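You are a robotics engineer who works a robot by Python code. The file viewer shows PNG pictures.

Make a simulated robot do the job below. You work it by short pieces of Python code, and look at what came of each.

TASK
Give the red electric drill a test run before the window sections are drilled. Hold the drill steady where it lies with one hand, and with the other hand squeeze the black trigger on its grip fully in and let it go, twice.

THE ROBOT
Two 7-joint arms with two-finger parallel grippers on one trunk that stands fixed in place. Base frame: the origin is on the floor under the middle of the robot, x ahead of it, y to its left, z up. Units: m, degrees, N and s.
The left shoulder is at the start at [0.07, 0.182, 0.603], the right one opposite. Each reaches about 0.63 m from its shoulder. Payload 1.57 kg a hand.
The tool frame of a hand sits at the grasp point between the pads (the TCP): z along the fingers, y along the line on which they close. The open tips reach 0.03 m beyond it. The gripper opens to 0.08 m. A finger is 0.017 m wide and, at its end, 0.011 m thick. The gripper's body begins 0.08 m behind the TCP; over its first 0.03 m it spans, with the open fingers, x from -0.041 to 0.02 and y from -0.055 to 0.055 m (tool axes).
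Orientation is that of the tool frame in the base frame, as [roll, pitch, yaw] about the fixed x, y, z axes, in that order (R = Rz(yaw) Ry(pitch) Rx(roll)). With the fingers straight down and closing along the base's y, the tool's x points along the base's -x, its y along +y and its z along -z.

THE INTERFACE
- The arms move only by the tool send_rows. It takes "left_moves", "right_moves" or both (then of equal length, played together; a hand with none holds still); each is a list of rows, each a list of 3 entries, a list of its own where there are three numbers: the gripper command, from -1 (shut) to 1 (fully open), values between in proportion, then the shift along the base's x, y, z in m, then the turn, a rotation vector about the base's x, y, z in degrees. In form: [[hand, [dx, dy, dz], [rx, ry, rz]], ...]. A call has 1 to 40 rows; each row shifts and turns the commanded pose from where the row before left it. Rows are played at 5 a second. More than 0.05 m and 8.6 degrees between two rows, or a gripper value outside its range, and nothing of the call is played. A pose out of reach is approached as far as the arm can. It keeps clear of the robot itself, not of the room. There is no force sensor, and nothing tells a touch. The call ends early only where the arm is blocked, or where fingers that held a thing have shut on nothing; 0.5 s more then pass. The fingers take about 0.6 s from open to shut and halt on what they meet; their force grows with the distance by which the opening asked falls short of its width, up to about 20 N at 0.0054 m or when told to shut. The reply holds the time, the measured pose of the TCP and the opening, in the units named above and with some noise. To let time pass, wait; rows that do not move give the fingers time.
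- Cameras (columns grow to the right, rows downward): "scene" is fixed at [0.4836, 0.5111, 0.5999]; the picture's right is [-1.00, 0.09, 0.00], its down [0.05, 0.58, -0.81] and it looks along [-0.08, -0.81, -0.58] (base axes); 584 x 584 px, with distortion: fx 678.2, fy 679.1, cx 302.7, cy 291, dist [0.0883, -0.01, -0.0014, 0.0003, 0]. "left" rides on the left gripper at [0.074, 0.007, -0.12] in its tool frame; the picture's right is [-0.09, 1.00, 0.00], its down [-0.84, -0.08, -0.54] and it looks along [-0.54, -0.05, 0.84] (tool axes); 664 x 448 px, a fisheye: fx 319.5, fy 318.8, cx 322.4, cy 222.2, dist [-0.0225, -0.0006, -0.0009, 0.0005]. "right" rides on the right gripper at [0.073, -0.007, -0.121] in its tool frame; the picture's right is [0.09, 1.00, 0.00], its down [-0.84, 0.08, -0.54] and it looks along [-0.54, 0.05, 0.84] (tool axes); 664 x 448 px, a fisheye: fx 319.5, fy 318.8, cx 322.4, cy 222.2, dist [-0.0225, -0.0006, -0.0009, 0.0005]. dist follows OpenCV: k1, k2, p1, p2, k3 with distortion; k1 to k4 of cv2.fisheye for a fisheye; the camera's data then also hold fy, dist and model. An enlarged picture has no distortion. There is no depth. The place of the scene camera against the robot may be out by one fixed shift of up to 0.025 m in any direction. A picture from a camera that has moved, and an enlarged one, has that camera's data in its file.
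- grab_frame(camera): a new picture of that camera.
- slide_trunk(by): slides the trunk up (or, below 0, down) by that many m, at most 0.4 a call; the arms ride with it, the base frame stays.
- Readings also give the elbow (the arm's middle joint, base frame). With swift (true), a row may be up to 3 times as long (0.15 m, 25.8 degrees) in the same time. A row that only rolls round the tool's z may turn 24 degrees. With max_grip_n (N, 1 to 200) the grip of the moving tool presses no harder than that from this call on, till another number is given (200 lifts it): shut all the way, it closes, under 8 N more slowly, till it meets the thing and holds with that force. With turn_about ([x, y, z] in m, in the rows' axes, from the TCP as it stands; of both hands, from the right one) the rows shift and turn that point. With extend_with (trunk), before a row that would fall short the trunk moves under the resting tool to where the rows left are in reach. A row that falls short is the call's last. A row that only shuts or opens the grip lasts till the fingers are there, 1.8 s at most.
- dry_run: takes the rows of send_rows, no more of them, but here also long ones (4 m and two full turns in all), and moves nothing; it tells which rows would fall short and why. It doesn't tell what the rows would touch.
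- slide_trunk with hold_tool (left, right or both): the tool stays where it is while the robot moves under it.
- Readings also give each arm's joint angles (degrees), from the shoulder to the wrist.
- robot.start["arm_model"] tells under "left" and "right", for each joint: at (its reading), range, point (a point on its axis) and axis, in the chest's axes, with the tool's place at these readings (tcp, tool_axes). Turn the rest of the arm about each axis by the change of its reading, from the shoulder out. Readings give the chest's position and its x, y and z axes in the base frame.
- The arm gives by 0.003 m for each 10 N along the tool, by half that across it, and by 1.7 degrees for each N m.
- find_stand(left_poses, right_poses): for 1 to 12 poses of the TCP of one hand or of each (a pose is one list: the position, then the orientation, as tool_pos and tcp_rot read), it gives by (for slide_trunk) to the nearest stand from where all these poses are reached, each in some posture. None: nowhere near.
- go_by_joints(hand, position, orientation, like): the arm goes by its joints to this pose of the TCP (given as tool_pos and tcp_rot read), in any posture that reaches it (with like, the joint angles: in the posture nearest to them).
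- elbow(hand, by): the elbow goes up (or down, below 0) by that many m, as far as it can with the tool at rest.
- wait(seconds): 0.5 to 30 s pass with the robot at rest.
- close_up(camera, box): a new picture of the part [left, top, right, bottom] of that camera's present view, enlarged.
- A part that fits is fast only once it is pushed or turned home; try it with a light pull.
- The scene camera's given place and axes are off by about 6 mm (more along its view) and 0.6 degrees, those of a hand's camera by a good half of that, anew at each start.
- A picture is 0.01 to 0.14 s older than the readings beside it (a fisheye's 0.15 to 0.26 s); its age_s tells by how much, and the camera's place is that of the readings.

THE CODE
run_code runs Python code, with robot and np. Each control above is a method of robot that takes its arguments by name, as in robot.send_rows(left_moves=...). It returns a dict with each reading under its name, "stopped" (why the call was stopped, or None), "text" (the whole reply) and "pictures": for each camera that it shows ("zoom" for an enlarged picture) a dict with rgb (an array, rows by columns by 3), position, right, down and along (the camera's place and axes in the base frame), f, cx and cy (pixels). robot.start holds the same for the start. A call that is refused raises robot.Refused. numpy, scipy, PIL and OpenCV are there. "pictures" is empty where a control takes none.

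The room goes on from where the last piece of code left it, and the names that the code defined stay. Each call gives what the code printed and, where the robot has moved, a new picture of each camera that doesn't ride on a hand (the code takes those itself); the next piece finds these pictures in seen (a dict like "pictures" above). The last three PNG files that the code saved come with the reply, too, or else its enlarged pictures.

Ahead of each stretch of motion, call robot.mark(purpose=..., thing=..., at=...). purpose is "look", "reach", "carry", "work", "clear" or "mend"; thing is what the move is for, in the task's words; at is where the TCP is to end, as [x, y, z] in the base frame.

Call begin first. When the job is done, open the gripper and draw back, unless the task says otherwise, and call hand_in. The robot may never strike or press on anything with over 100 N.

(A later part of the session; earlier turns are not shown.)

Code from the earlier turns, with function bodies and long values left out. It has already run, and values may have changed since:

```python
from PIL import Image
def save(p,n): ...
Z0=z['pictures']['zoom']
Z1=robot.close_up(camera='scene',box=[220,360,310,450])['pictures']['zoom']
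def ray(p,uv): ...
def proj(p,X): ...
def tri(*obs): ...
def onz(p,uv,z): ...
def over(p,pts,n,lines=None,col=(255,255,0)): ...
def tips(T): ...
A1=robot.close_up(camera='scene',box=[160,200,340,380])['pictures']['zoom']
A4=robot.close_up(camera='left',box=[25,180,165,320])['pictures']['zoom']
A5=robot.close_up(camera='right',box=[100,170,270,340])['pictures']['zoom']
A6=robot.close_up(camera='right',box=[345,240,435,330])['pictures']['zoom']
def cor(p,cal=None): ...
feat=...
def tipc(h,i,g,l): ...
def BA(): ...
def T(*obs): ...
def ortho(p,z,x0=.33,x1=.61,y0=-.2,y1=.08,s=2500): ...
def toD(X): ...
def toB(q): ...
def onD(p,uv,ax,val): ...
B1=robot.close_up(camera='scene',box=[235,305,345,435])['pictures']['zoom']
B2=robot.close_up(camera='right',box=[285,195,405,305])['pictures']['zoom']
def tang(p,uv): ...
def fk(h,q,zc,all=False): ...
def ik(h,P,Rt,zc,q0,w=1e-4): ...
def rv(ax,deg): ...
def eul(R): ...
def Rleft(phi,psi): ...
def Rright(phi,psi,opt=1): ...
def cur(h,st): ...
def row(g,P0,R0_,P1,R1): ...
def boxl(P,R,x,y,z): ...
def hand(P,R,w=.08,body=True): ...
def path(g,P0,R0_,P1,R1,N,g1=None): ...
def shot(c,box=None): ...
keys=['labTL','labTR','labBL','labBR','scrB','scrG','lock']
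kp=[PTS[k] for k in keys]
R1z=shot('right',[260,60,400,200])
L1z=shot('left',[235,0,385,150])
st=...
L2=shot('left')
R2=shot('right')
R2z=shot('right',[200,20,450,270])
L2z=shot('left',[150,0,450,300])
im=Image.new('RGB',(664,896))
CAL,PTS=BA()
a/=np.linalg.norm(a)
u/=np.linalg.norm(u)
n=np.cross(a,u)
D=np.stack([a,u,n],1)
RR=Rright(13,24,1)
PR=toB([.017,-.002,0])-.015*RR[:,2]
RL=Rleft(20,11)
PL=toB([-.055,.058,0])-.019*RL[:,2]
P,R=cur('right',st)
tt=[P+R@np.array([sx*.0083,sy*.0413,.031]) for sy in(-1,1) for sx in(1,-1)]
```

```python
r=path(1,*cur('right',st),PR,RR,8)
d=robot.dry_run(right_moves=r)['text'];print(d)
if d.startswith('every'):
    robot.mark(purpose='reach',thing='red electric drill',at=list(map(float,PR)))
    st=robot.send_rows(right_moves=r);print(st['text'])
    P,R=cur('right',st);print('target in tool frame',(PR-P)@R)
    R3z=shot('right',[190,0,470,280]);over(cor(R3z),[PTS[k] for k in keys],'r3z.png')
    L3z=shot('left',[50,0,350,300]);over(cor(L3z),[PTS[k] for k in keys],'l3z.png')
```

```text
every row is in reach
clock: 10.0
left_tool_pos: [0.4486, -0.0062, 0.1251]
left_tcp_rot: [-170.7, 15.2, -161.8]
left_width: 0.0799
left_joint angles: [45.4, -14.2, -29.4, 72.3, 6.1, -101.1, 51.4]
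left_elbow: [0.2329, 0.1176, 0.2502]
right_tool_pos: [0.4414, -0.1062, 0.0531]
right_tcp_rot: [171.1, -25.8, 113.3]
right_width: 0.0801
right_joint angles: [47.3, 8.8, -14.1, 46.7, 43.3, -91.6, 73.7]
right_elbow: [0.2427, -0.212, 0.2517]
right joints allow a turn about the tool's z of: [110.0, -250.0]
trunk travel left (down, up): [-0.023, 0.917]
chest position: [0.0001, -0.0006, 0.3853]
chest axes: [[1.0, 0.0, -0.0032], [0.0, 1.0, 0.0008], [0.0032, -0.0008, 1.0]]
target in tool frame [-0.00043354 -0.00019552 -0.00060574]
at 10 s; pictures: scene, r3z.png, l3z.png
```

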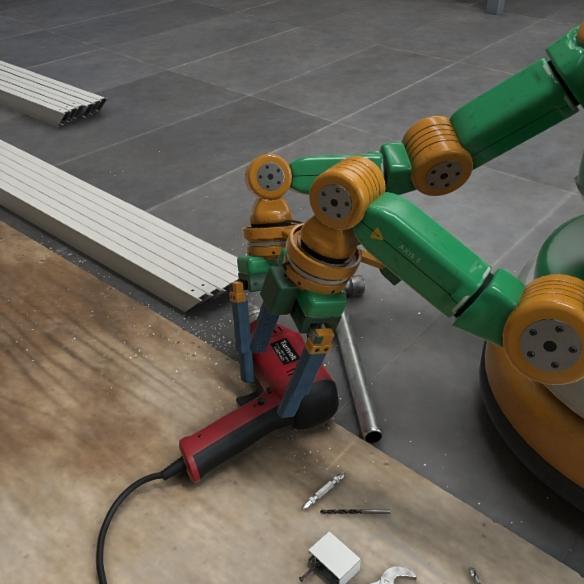

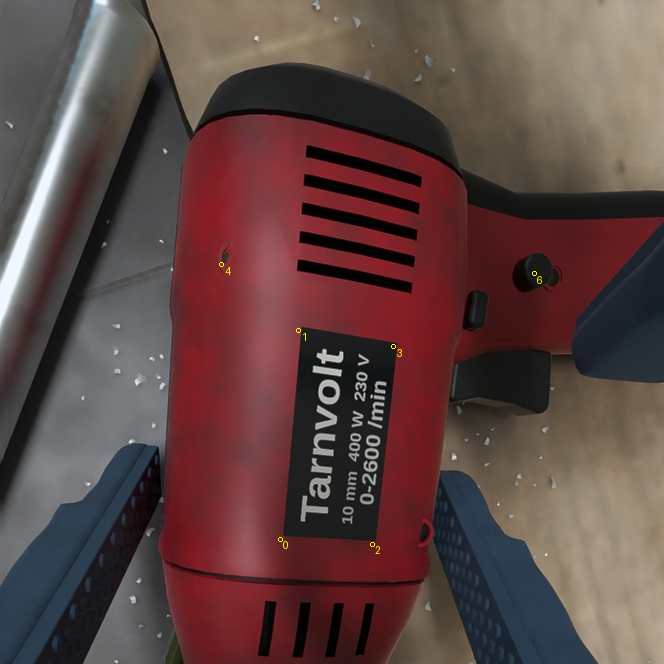

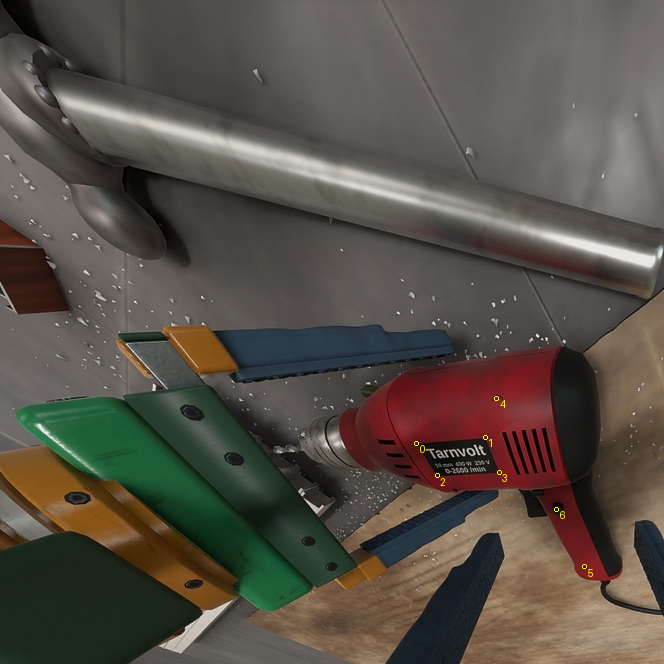

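```python
Z3=[0.,0.,0.]
robot.mark(purpose='work',thing='red electric drill',at=list(map(float,PR)))
st=robot.send_rows(right_moves=[[.85,Z3,Z3],[.6,Z3,Z3],[-1,Z3,Z3]]);print(st['text'])
R4z=shot('right',[190,0,470,280]);over(cor(R4z),[PTS[k] for k in keys],'r4z.png')
L4z=shot('left',[150,0,450,300])
PL=toB([-.0525,.058,0])-.019*RL[:,2]
over(cor(L4z),[PTS[k] for k in keys+['trig']],'l4z.png',hand(PL,RL,body=False))
```

```text
clock: 11.9
left_tool_pos: [0.4485, -0.0062, 0.1251]
left_tcp_rot: [-170.6, 15.2, -161.8]
left_width: 0.0799
left_joint angles: [45.4, -14.2, -29.4, 72.4, 6.1, -101.1, 51.4]
left_elbow: [0.2329, 0.1176, 0.2502]
right_tool_pos: [0.4407, -0.1057, 0.0519]
right_tcp_rot: [171.2, -25.7, 113.3]
right_width: 0.073
right_joint angles: [47.1, 8.8, -14.1, 47.2, 43.2, -91.8, 73.9]
right_elbow: [0.2479, -0.2127, 0.2536]
right joints allow a turn about the tool's z of: [110.0, -250.0]
trunk travel left (down, up): [-0.023, 0.917]
chest position: [0.0002, -0.0006, 0.3853]
chest axes: [[1.0, 0.0, -0.0034], [0.0, 1.0, 0.0008], [0.0034, -0.0008, 1.0]]
at 12 s; pictures: scene, r4z.png, l4z.png
```

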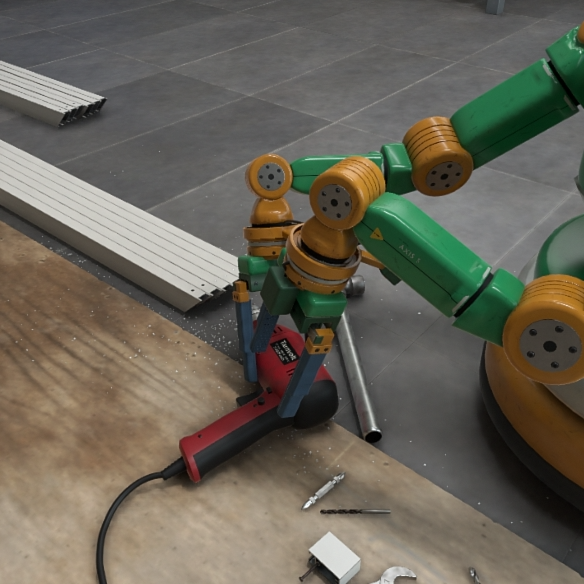

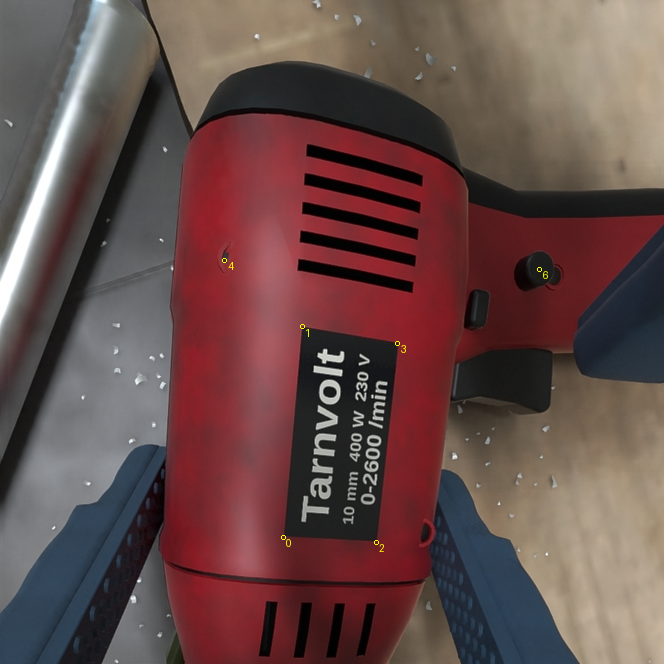

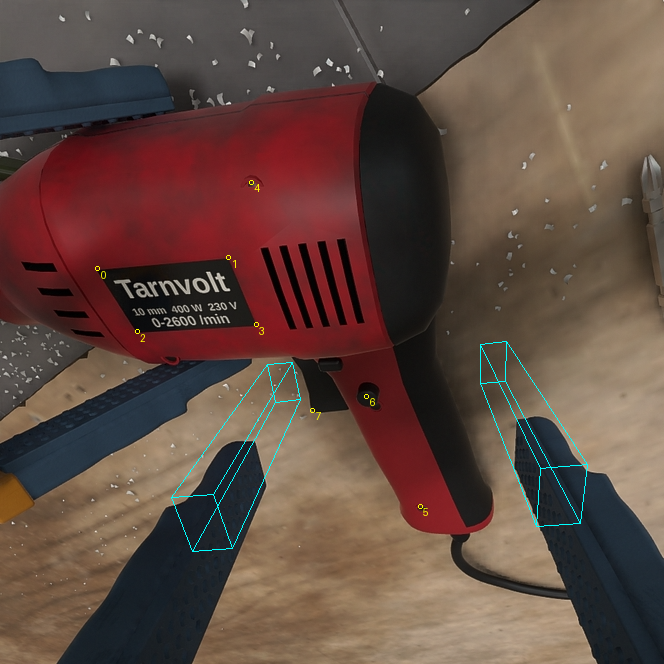

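```python
G=lambda w:w/.04-1
PL=toB([-.048,.059,0])-.019*RL[:,2]
l=path(1,*cur('left',st),PL,RL,8,g1=G(.070))
for i,x in enumerate(l): x[0]=G(max(.070,.08-.005*(i+1)))
print('lowest finger corner',min(p[2] for L in hand(PL,RL,.07,False) for p in L))
d=robot.dry_run(left_moves=l)['text'];print(d)
if d.startswith('every'):
    robot.mark(purpose='reach',thing='black trigger',at=list(map(float,PL)))
    st=robot.send_rows(left_moves=l);print(st['text'])
    P,R=cur('left',st);print('target in tool frame',(PL-P)@R)
    R5z=shot('right',[350,60,490,200]);save(R5z,'r5z.png')
    L5z=shot('left',[200,90,440,330]);over(cor(L5z),[PTS[k] for k in keys+['trig']],'l5z.png')
    S5z=shot('scene',[205,350,315,460]);save(S5z,'s5z.png')
    L5=shot('left');C5=shot('left',[30,130,150,250])
```

```text
lowest finger corner 0.01746486559367675
every row is in reach
clock: 13.8
left_tool_pos: [0.4718, -0.0178, 0.0537]
left_tcp_rot: [-171.0, 14.9, -161.2]
left_width: 0.0702
left_joint angles: [49.4, -18.2, -29.1, 42.4, 5.1, -76.8, 51.1]
left_elbow: [0.2403, 0.1023, 0.2645]
right_tool_pos: [0.4407, -0.1057, 0.0519]
right_tcp_rot: [171.0, -25.7, 113.4]
right_width: 0.073
right_joint angles: [47.2, 8.8, -14.1, 47.1, 43.2, -91.8, 73.8]
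right_elbow: [0.2479, -0.2127, 0.2536]
left joints allow a turn about the tool's z of: [240.0, -20.0]
trunk travel left (down, up): [-0.023, 0.917]
chest position: [0.0003, -0.0006, 0.3853]
chest axes: [[1.0, 0.0, -0.0036], [0.0, 1.0, 0.0009], [0.0036, -0.0009, 1.0]]
target in tool frame [ 0.00011006  0.00056545 -0.00175963]
at 14 s; pictures: scene, r5z.png, l5z.png, s5z.png
```

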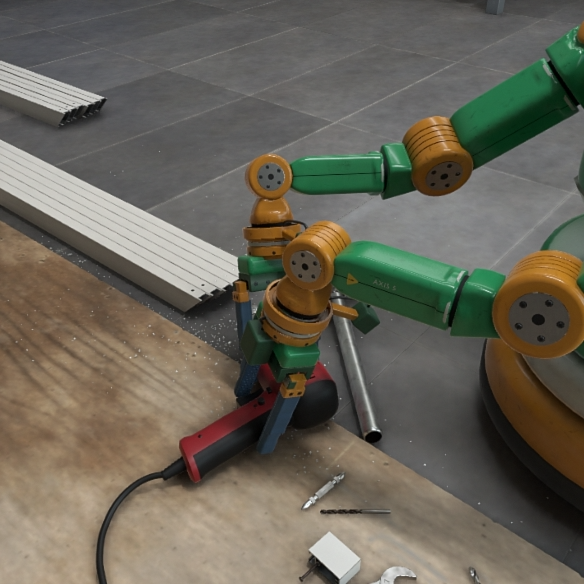

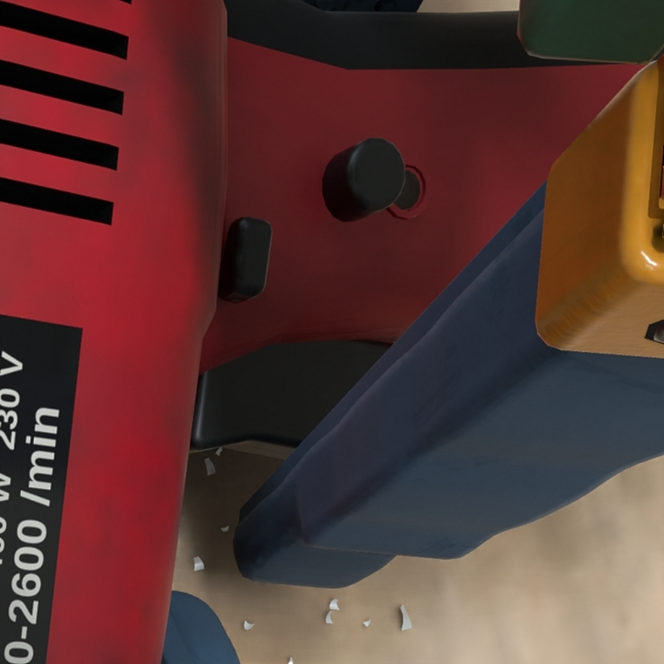

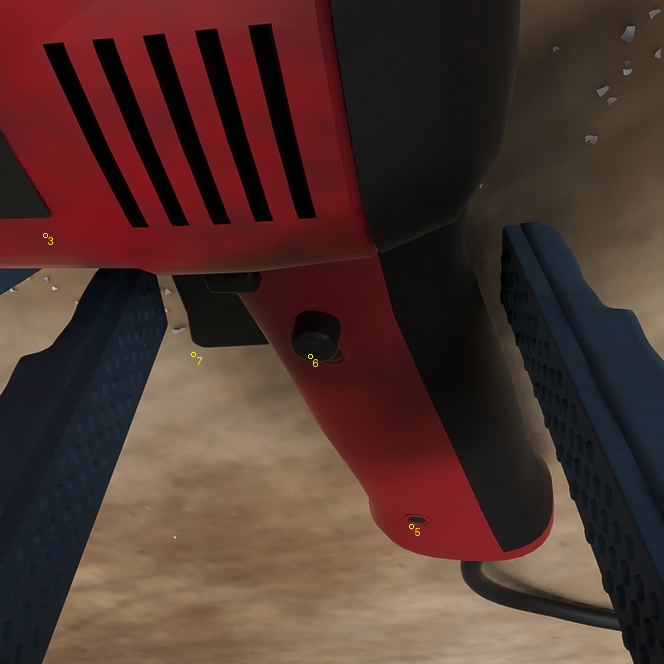

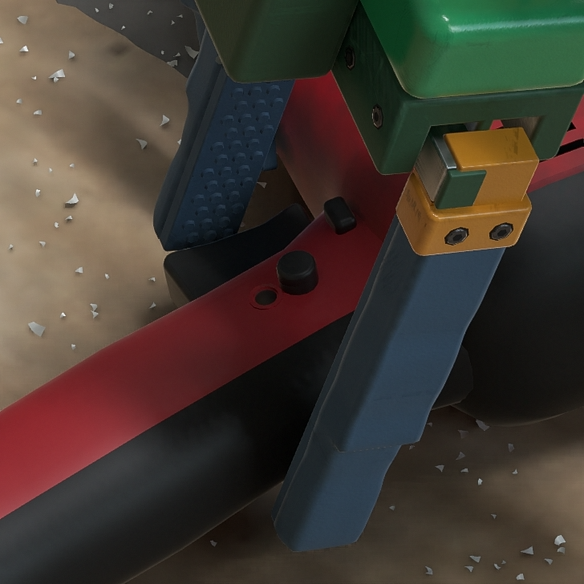

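```python
yb=RL[:,1]
sh=lambda s:list(map(float,yb*s))
SQ=[[G(.065),sh(.002),Z3],[G(.060),sh(.0015),Z3],[G(.055),sh(.0015),Z3],[G(.050),Z3,Z3],[-1,Z3,Z3],[-1,Z3,Z3],[-1,Z3,Z3]]
robot.mark(purpose='work',thing='black trigger',at=list(map(float,PL+yb*.005)))
st=robot.send_rows(left_moves=SQ);print(st['text'])
R6z=shot('right',[350,60,490,200]);save(R6z,'r6z.png')
L6=shot('left')
S6z=shot('scene',[205,350,315,460]);save(S6z,'s6z.png')
im=Image.new('RGB',(664,896));im.paste(Image.fromarray(L5['rgb']),(0,0));im.paste(Image.fromarray(L6['rgb']),(0,448));im.save('both.png')
```

```text
clock: 15.9
left_tool_pos: [0.4704, -0.0133, 0.054]
left_tcp_rot: [-170.8, 14.9, -160.5]
left_width: 0.0556
left_joint angles: [48.1, -17.3, -29.1, 44.9, 4.9, -77.8, 51.3]
left_elbow: [0.2365, 0.106, 0.2609]
right_tool_pos: [0.4409, -0.1055, 0.0519]
right_tcp_rot: [170.9, -25.6, 113.6]
right_width: 0.073
right_joint angles: [47.3, 8.7, -14.2, 46.8, 43.2, -91.7, 73.6]
right_elbow: [0.2434, -0.2084, 0.2546]
left joints allow a turn about the tool's z of: [240.0, -30.0]
trunk travel left (down, up): [-0.023, 0.917]
chest position: [0.0003, -0.0006, 0.3853]
chest axes: [[1.0, 0.0, -0.0036], [0.0, 1.0, 0.0009], [0.0036, -0.0009, 1.0]]
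at 19 s; pictures: scene, r6z.png, s6z.png, both.png
```

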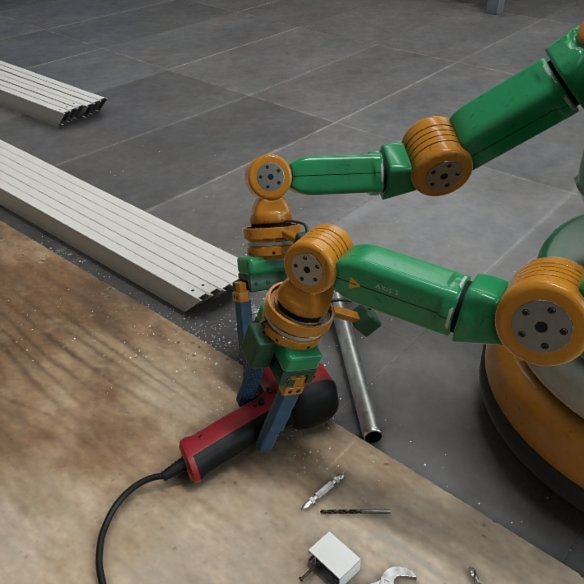

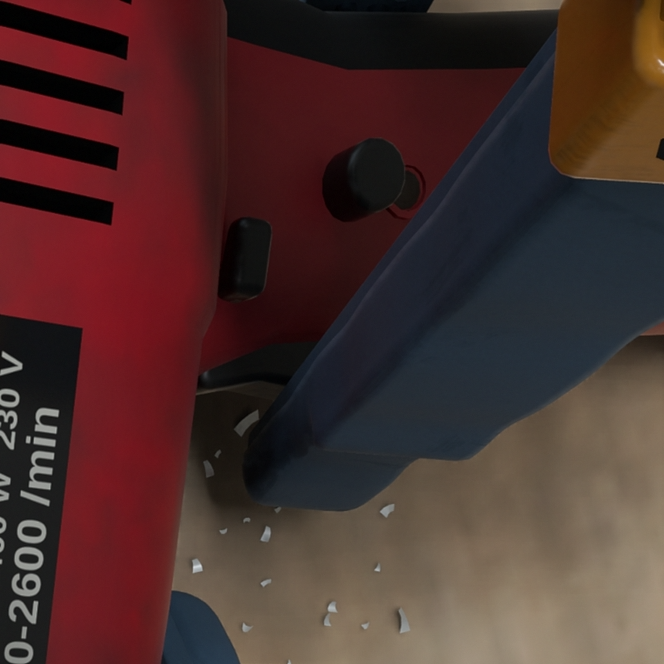

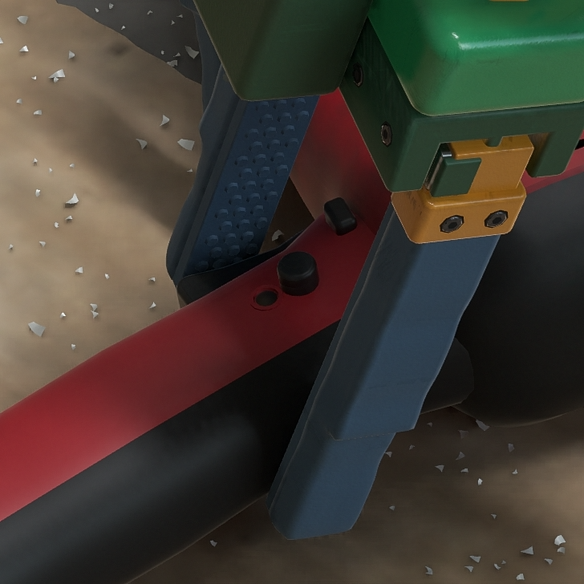

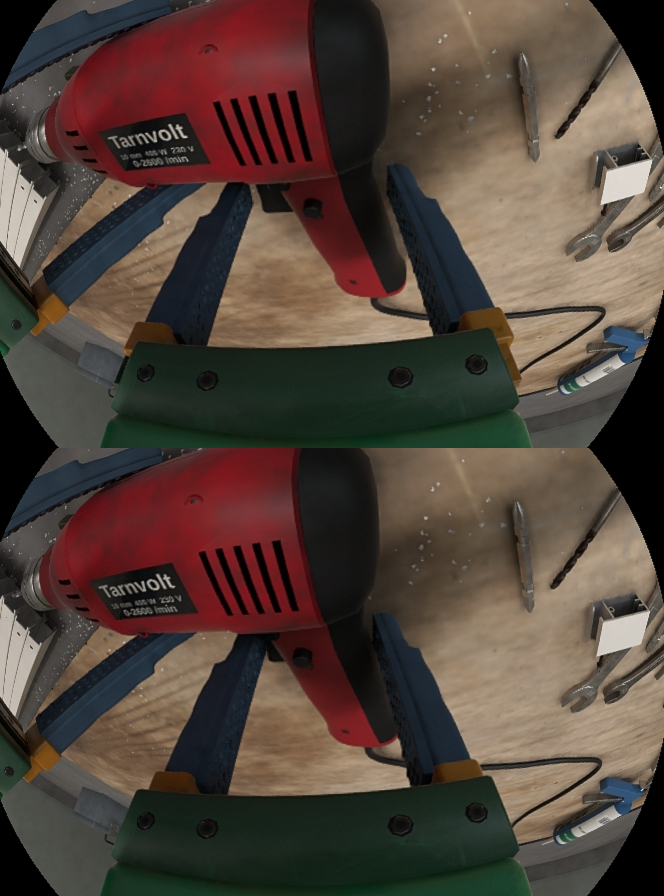

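```python
print(onD(R5z,(200,446),2,.004),onD(R6z,(204,388),2,.004))
print(onD(R5z,(250,440),2,.004),onD(R6z,(255,381),2,.004))
print(onD(S5z,(166,258),2,.004),onD(S6z,(179,281),2,.004))
L6z=shot('left',[230,150,410,270]);save(L6z,'l6z.png')
C6=shot('left',[0,90,90,180]);C7=shot('left',[0,90,90,180])
im=Image.new('RGB',(1328,664));im.paste(Image.fromarray(C6['rgb']),(0,0));im.paste(Image.fromarray(C7['rgb']),(664,0));im.save('both.png')
S7=shot('scene',[228,380,278,430]);Image.fromarray((255*(S7['rgb']/255.)**.55).astype('uint8')).save('s7.png')
```

```text
[-0.017   0.0392  0.004 ] [-0.0248  0.0388  0.004 ]
[-0.0186  0.0465  0.004 ] [-0.0266  0.0462  0.004 ]
[-0.0187  0.0706  0.004 ] [-0.0267  0.0706  0.004 ]
at 24 s; pictures: l6z.png, both.png, s7.png
```

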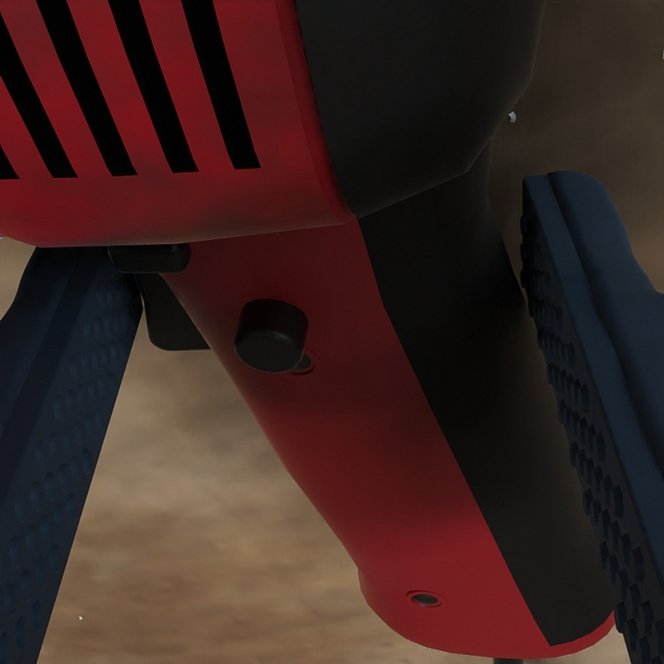

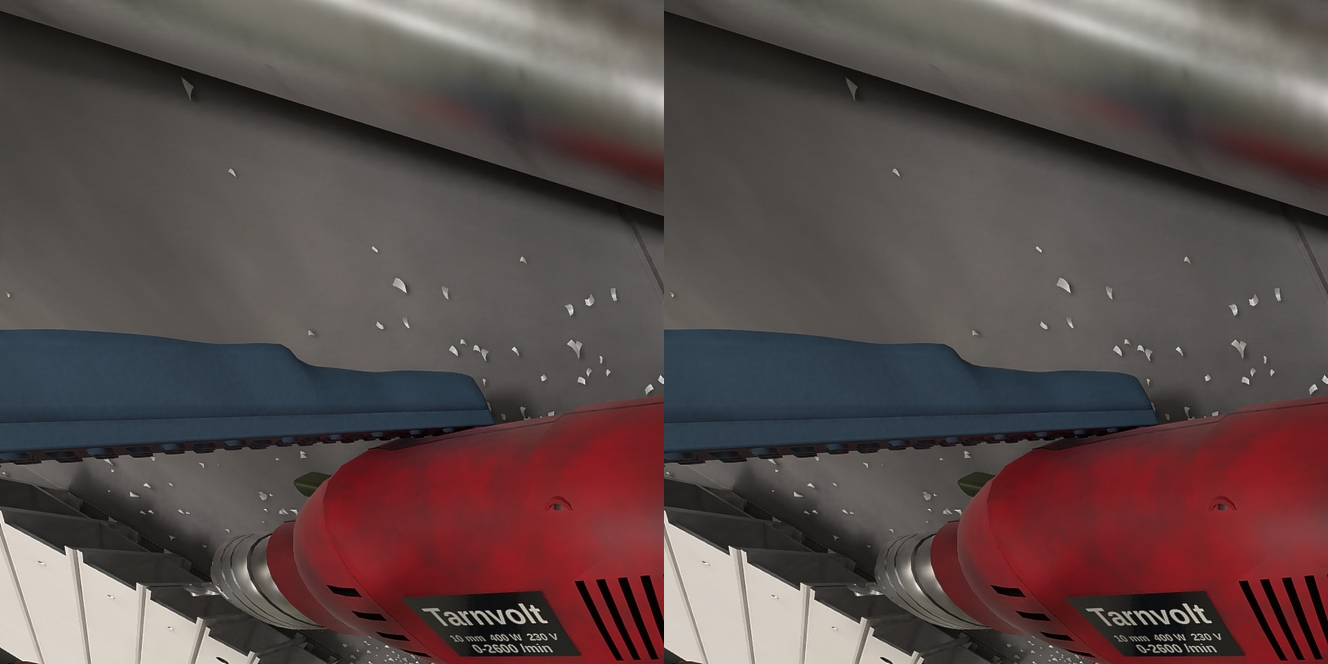

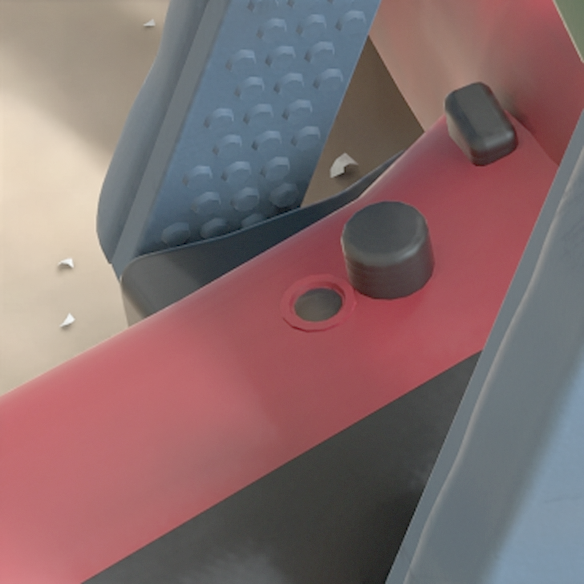

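```python
robot.mark(purpose='work',thing='black trigger',at=list(map(float,PL)))
st=robot.send_rows(left_moves=[[G(.0518),Z3,Z3]]);print(st['left_width'],st['clock'])
R7z=shot('right',[350,60,490,200])
if st['left_width']<.0566:
    st=robot.send_rows(left_moves=[[G(.060),sh(-.0015),Z3],[G(.066),sh(-.002),Z3],[G(.072),sh(-.0015),Z3],[G(.072),Z3,Z3]]);print(st['text'])
save(R7z,'r7z.png')
R8z=shot('right',[350,60,490,200]);save(R8z,'r8z.png')
L8z=shot('left',[200,90,440,330]);save(L8z,'l8z.png')
```

```text
0.0556 25.5
clock: 27.6
left_tool_pos: [0.4718, -0.0171, 0.0547]
left_tcp_rot: [-170.7, 15.2, -160.9]
left_width: 0.0713
left_joint angles: [48.9, -18.1, -29.2, 43.2, 4.8, -76.8, 51.4]
left_elbow: [0.2372, 0.1026, 0.267]
right_tool_pos: [0.44, -0.1064, 0.0527]
right_tcp_rot: [171.3, -25.7, 113.3]
right_width: 0.073
right_joint angles: [47.6, 8.6, -14.2, 46.4, 43.1, -91.6, 73.7]
right_elbow: [0.2451, -0.2107, 0.2568]
left joints allow a turn about the tool's z of: [240.0, -20.0]
trunk travel left (down, up): [-0.023, 0.917]
chest position: [0.0002, -0.0006, 0.3853]
chest axes: [[1.0, 0.0002, -0.0035], [-0.0002, 1.0, 0.0009], [0.0035, -0.0009, 1.0]]
at 28 s; pictures: scene, r7z.png, r8z.png, l8z.png
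```

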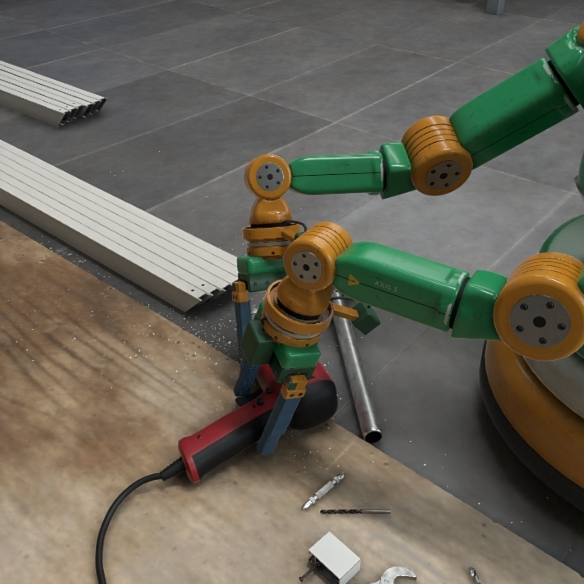

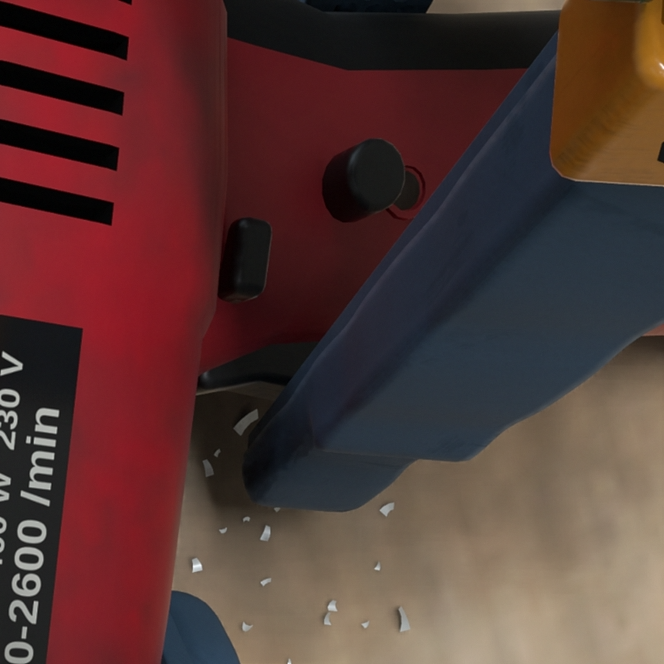

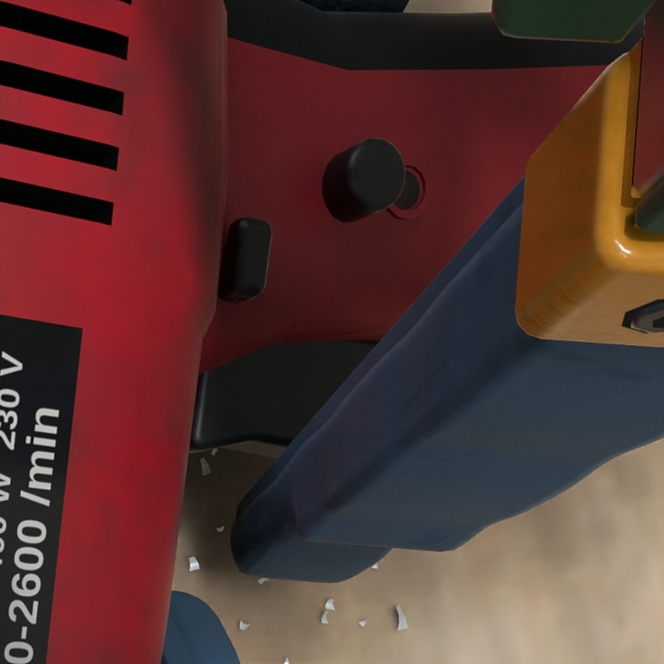

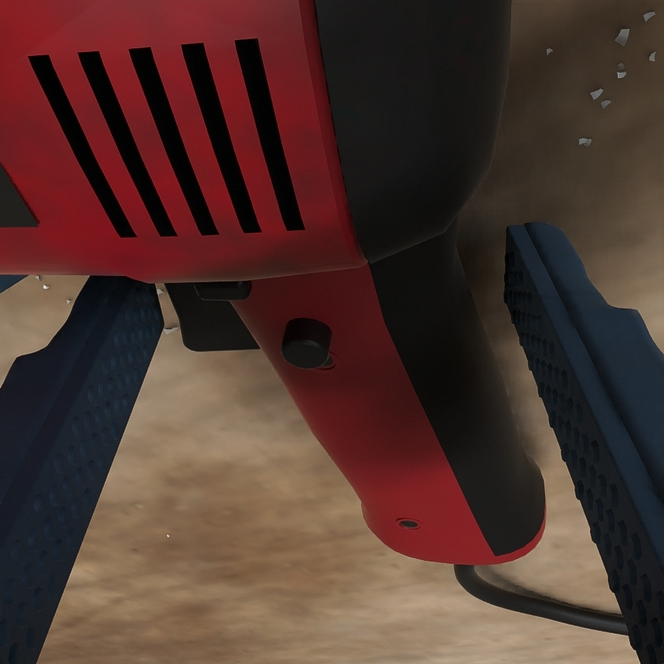

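```python
robot.mark(purpose='work',thing='black trigger',at=list(map(float,PL+yb*.005)))
st=robot.send_rows(left_moves=SQ);print(st['left_width'],st['right_width'],st['clock'],st['stopped'])
R9z=shot('right',[350,60,490,200])
if st['left_width']<.0563:
    robot.mark(purpose='work',thing='black trigger',at=list(map(float,PL)))
    st=robot.send_rows(left_moves=[[G(.060),sh(-.0015),Z3],[G(.067),sh(-.002),Z3],[G(.074),sh(-.0015),Z3],[G(.074),Z3,Z3]]);print(st['text'])
save(R9z,'r9z.png')
R10z=shot('right',[350,60,490,200]);save(R10z,'r10z.png')
L10z=shot('left',[200,90,440,330]);save(L10z,'l10z.png')
```

```text
0.0548 0.0726 29.5 None
clock: 31.7
left_tool_pos: [0.4716, -0.0177, 0.0564]
left_tcp_rot: [-170.8, 15.0, -160.6]
left_width: 0.0738
left_joint angles: [49.3, -18.3, -28.9, 42.5, 4.8, -76.6, 51.4]
left_elbow: [0.2358, 0.1, 0.2702]
right_tool_pos: [0.4401, -0.106, 0.0528]
right_tcp_rot: [171.3, -25.8, 113.3]
right_width: 0.0726
right_joint angles: [47.6, 8.6, -14.2, 46.3, 43.1, -91.6, 73.7]
right_elbow: [0.2451, -0.2107, 0.2568]
left joints allow a turn about the tool's z of: [240.0, -20.0]
trunk travel left (down, up): [-0.023, 0.917]
chest position: [0.0002, -0.0006, 0.3853]
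chest axes: [[1.0, 0.0004, -0.0036], [-0.0004, 1.0, 0.0009], [0.0036, -0.0009, 1.0]]
at 32 s; pictures: scene, r9z.png, r10z.png, l10z.png
```

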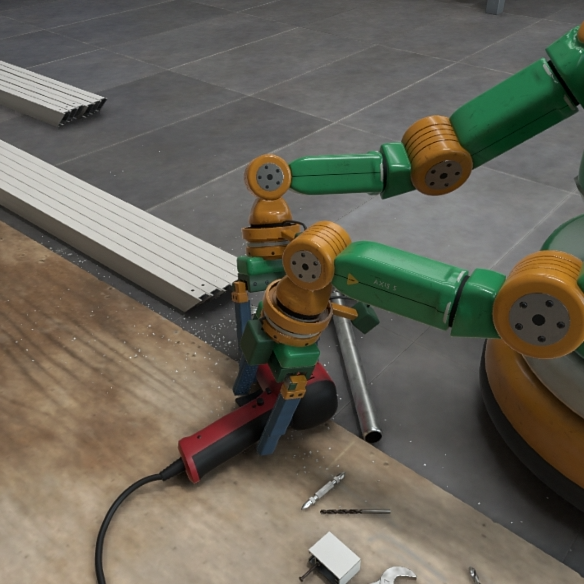

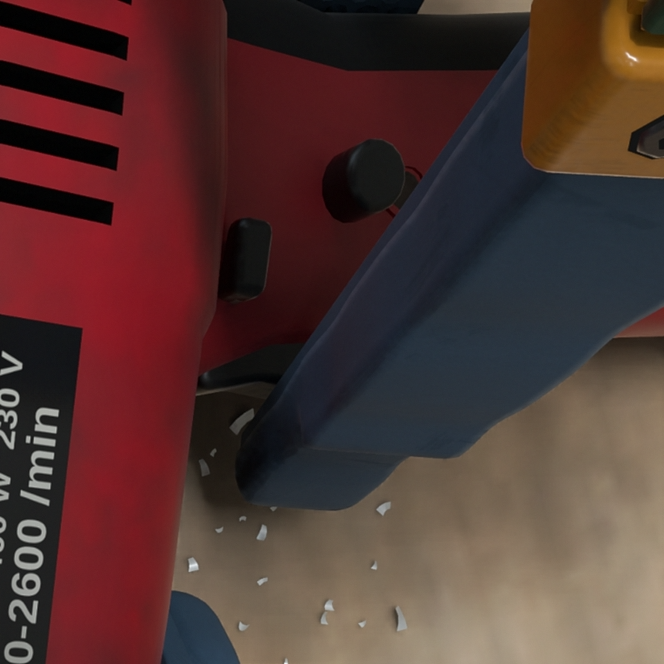

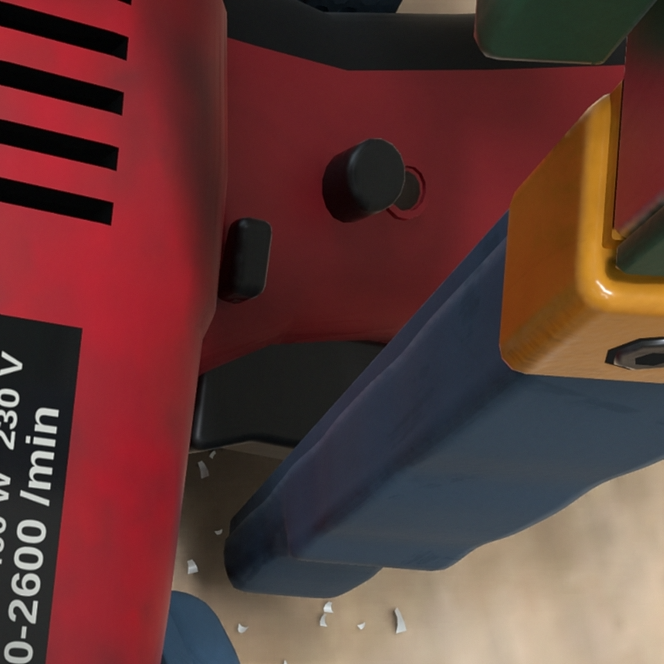

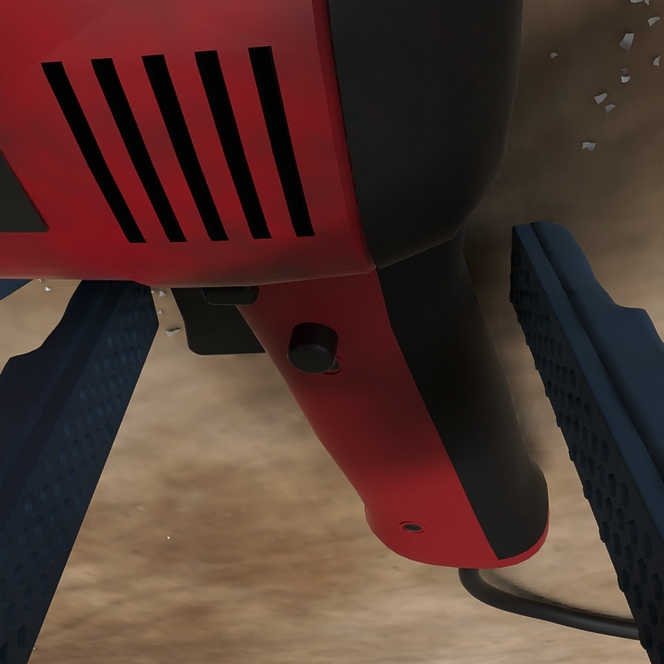

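```python
def curve(gs,d1,d2,N):
    t=np.linspace(0,1,N+1);s=t*t*(3-2*t)
    pts=np.outer(s,d1)+np.outer(np.clip((s-.45)/.55,0,1)**2,d2)
    return [[float(gs[min(i,len(gs)-1)]),list(map(float,d)),Z3] for i,d in enumerate(np.diff(pts,axis=0))],pts[-1]
P,R=cur('left',st)
l,e=curve([G(.074)]*4+[1],-.11*R[:,2],np.array([-.015,.03,0]),9)
d=robot.dry_run(left_moves=l)['text'];print(d)
if d.startswith('every'):
    robot.mark(purpose='clear',thing='black trigger',at=list(map(float,P+e)))
    st=robot.send_rows(left_moves=l);print(st['text'])
    c1=shot('left',[30,40,200,170]);c2=shot('left',[30,40,200,170]);save(c1,'c1.png');save(c2,'c2.png')
    save(shot('right',[190,0,470,280]),'r11.png')
```

```text
every row is in reach
clock: 34.1
left_tool_pos: [0.4245, 0.0203, 0.1585]
left_tcp_rot: [-170.9, 15.1, -160.8]
left_width: 0.0801
left_joint angles: [44.5, -7.4, -31.7, 90.6, 12.5, -115.0, 55.7]
left_elbow: [0.2339, 0.1413, 0.2445]
right_tool_pos: [0.4402, -0.1061, 0.0528]
right_tcp_rot: [171.3, -25.8, 113.2]
right_width: 0.0726
right_joint angles: [47.6, 8.6, -14.2, 46.2, 43.2, -91.5, 73.7]
right_elbow: [0.2451, -0.2107, 0.2568]
left joints allow a turn about the tool's z of: [260.0, -120.0]
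trunk travel left (down, up): [-0.023, 0.917]
chest position: [0.0002, -0.0005, 0.3855]
chest axes: [[1.0, 0.0001, -0.0034], [-0.0001, 1.0, 0.0007], [0.0034, -0.0007, 1.0]]
at 34 s; pictures: scene, c1.png, c2.png, r11.png
```

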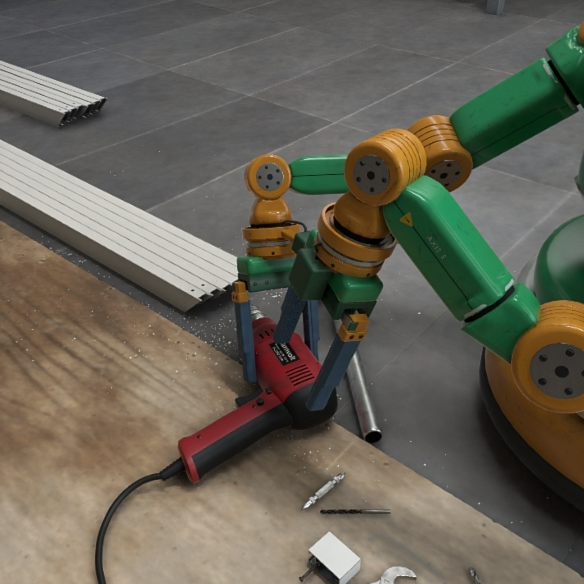

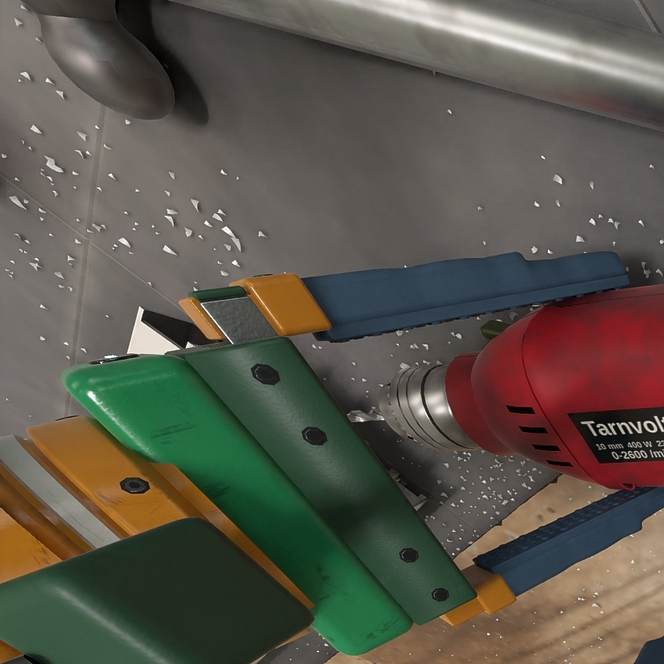

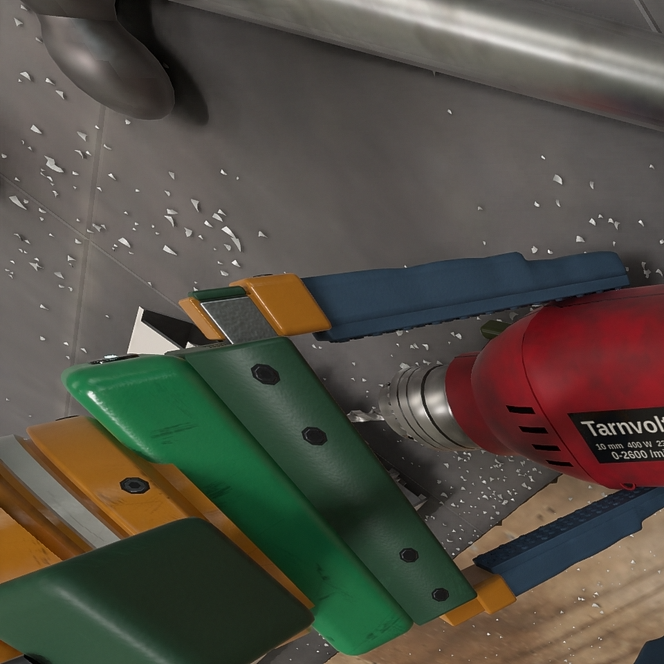

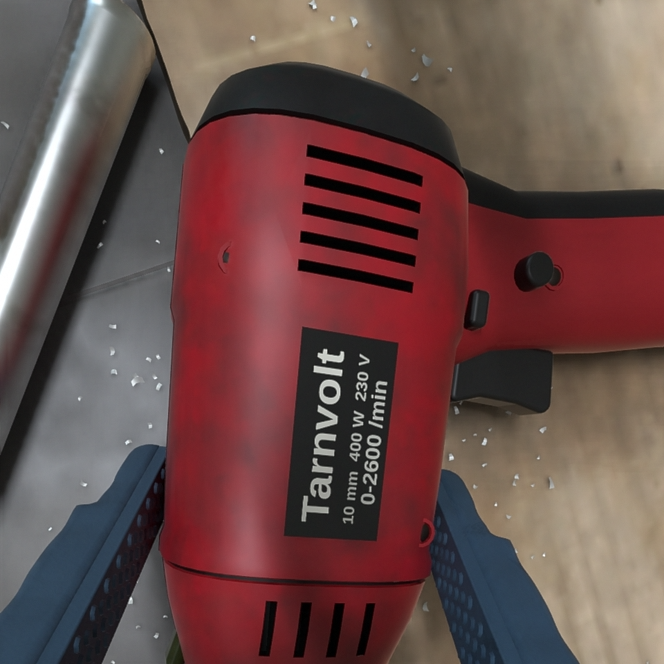

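```python
P,R=cur('right',st)
r,e=curve([1],-.115*R[:,2],np.array([0,-.01,0]),9)
r=[[1,Z3,Z3],[1,Z3,Z3]]+r
d=robot.dry_run(right_moves=r)['text'];print(d)
if d.startswith('every'):
    robot.mark(purpose='clear',thing='red electric drill',at=list(map(float,P+e)))
    st=robot.send_rows(right_moves=r);print(st['text'])
    E=shot('scene',[160,290,380,510])
    im=Image.new('RGB',(1168,584));im.paste(Image.fromarray(Z0['rgb']),(0,0));im.paste(Image.fromarray(E['rgb']),(584,0));im.save('both.png')
    over(cor(shot('right',[170,20,490,340])),[PTS[k] for k in keys+['trig','tip']],'r12.png')
```

```text
every row is in reach
clock: 37.0
left_tool_pos: [0.4245, 0.0201, 0.1586]
left_tcp_rot: [-170.9, 15.1, -160.8]
left_width: 0.0801
left_joint angles: [44.6, -7.4, -31.7, 90.5, 12.5, -115.0, 55.7]
left_elbow: [0.2337, 0.1417, 0.2432]
right_tool_pos: [0.4457, -0.1698, 0.1533]
right_tcp_rot: [170.6, -25.4, 113.6]
right_width: 0.0799
right_joint angles: [55.9, 18.4, -8.9, 57.2, 48.2, -112.0, 76.8]
right_elbow: [0.2532, -0.251, 0.2882]
right joints allow a turn about the tool's z of: [100.0, -250.0]
trunk travel left (down, up): [-0.023, 0.917]
chest position: [0.0001, -0.0007, 0.3855]
chest axes: [[1.0, 0.0, -0.0032], [0.0, 1.0, 0.001], [0.0032, -0.001, 1.0]]
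at 37 s; pictures: scene, both.png, r12.png
```

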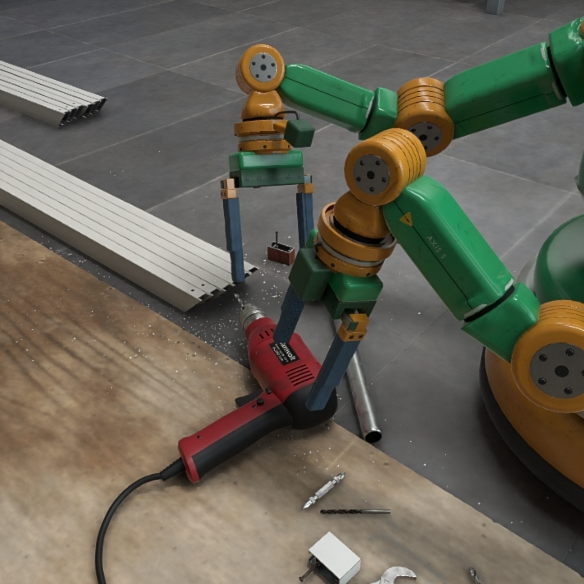

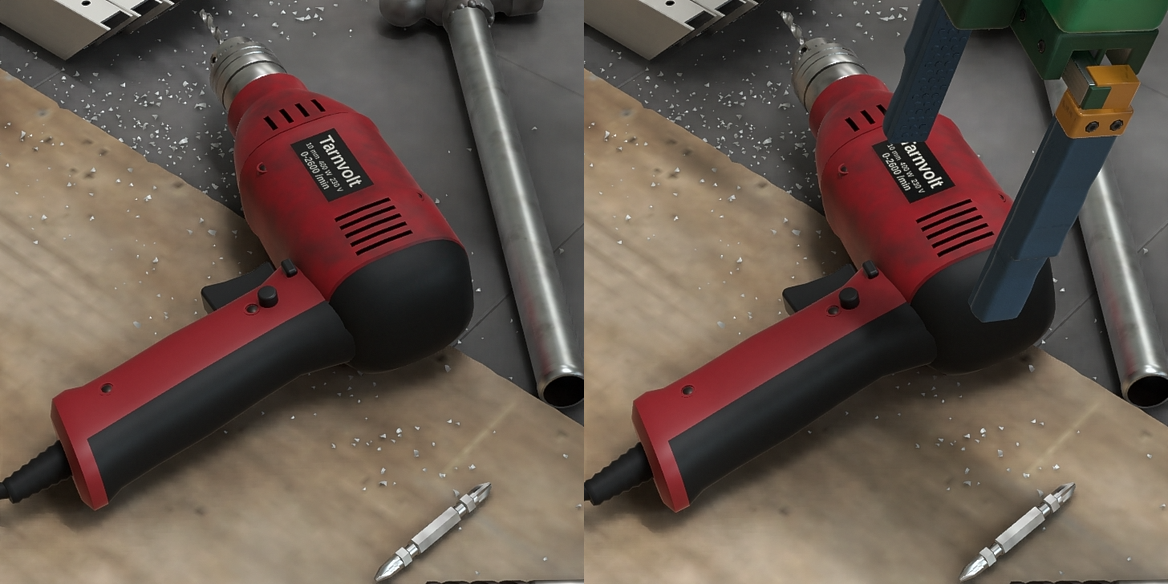

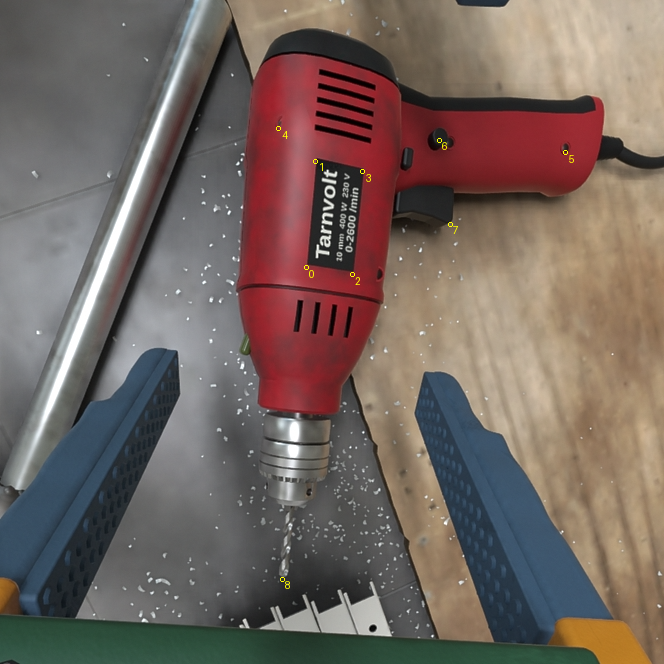

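Request:
hand_in()

```text
Handed in.
```

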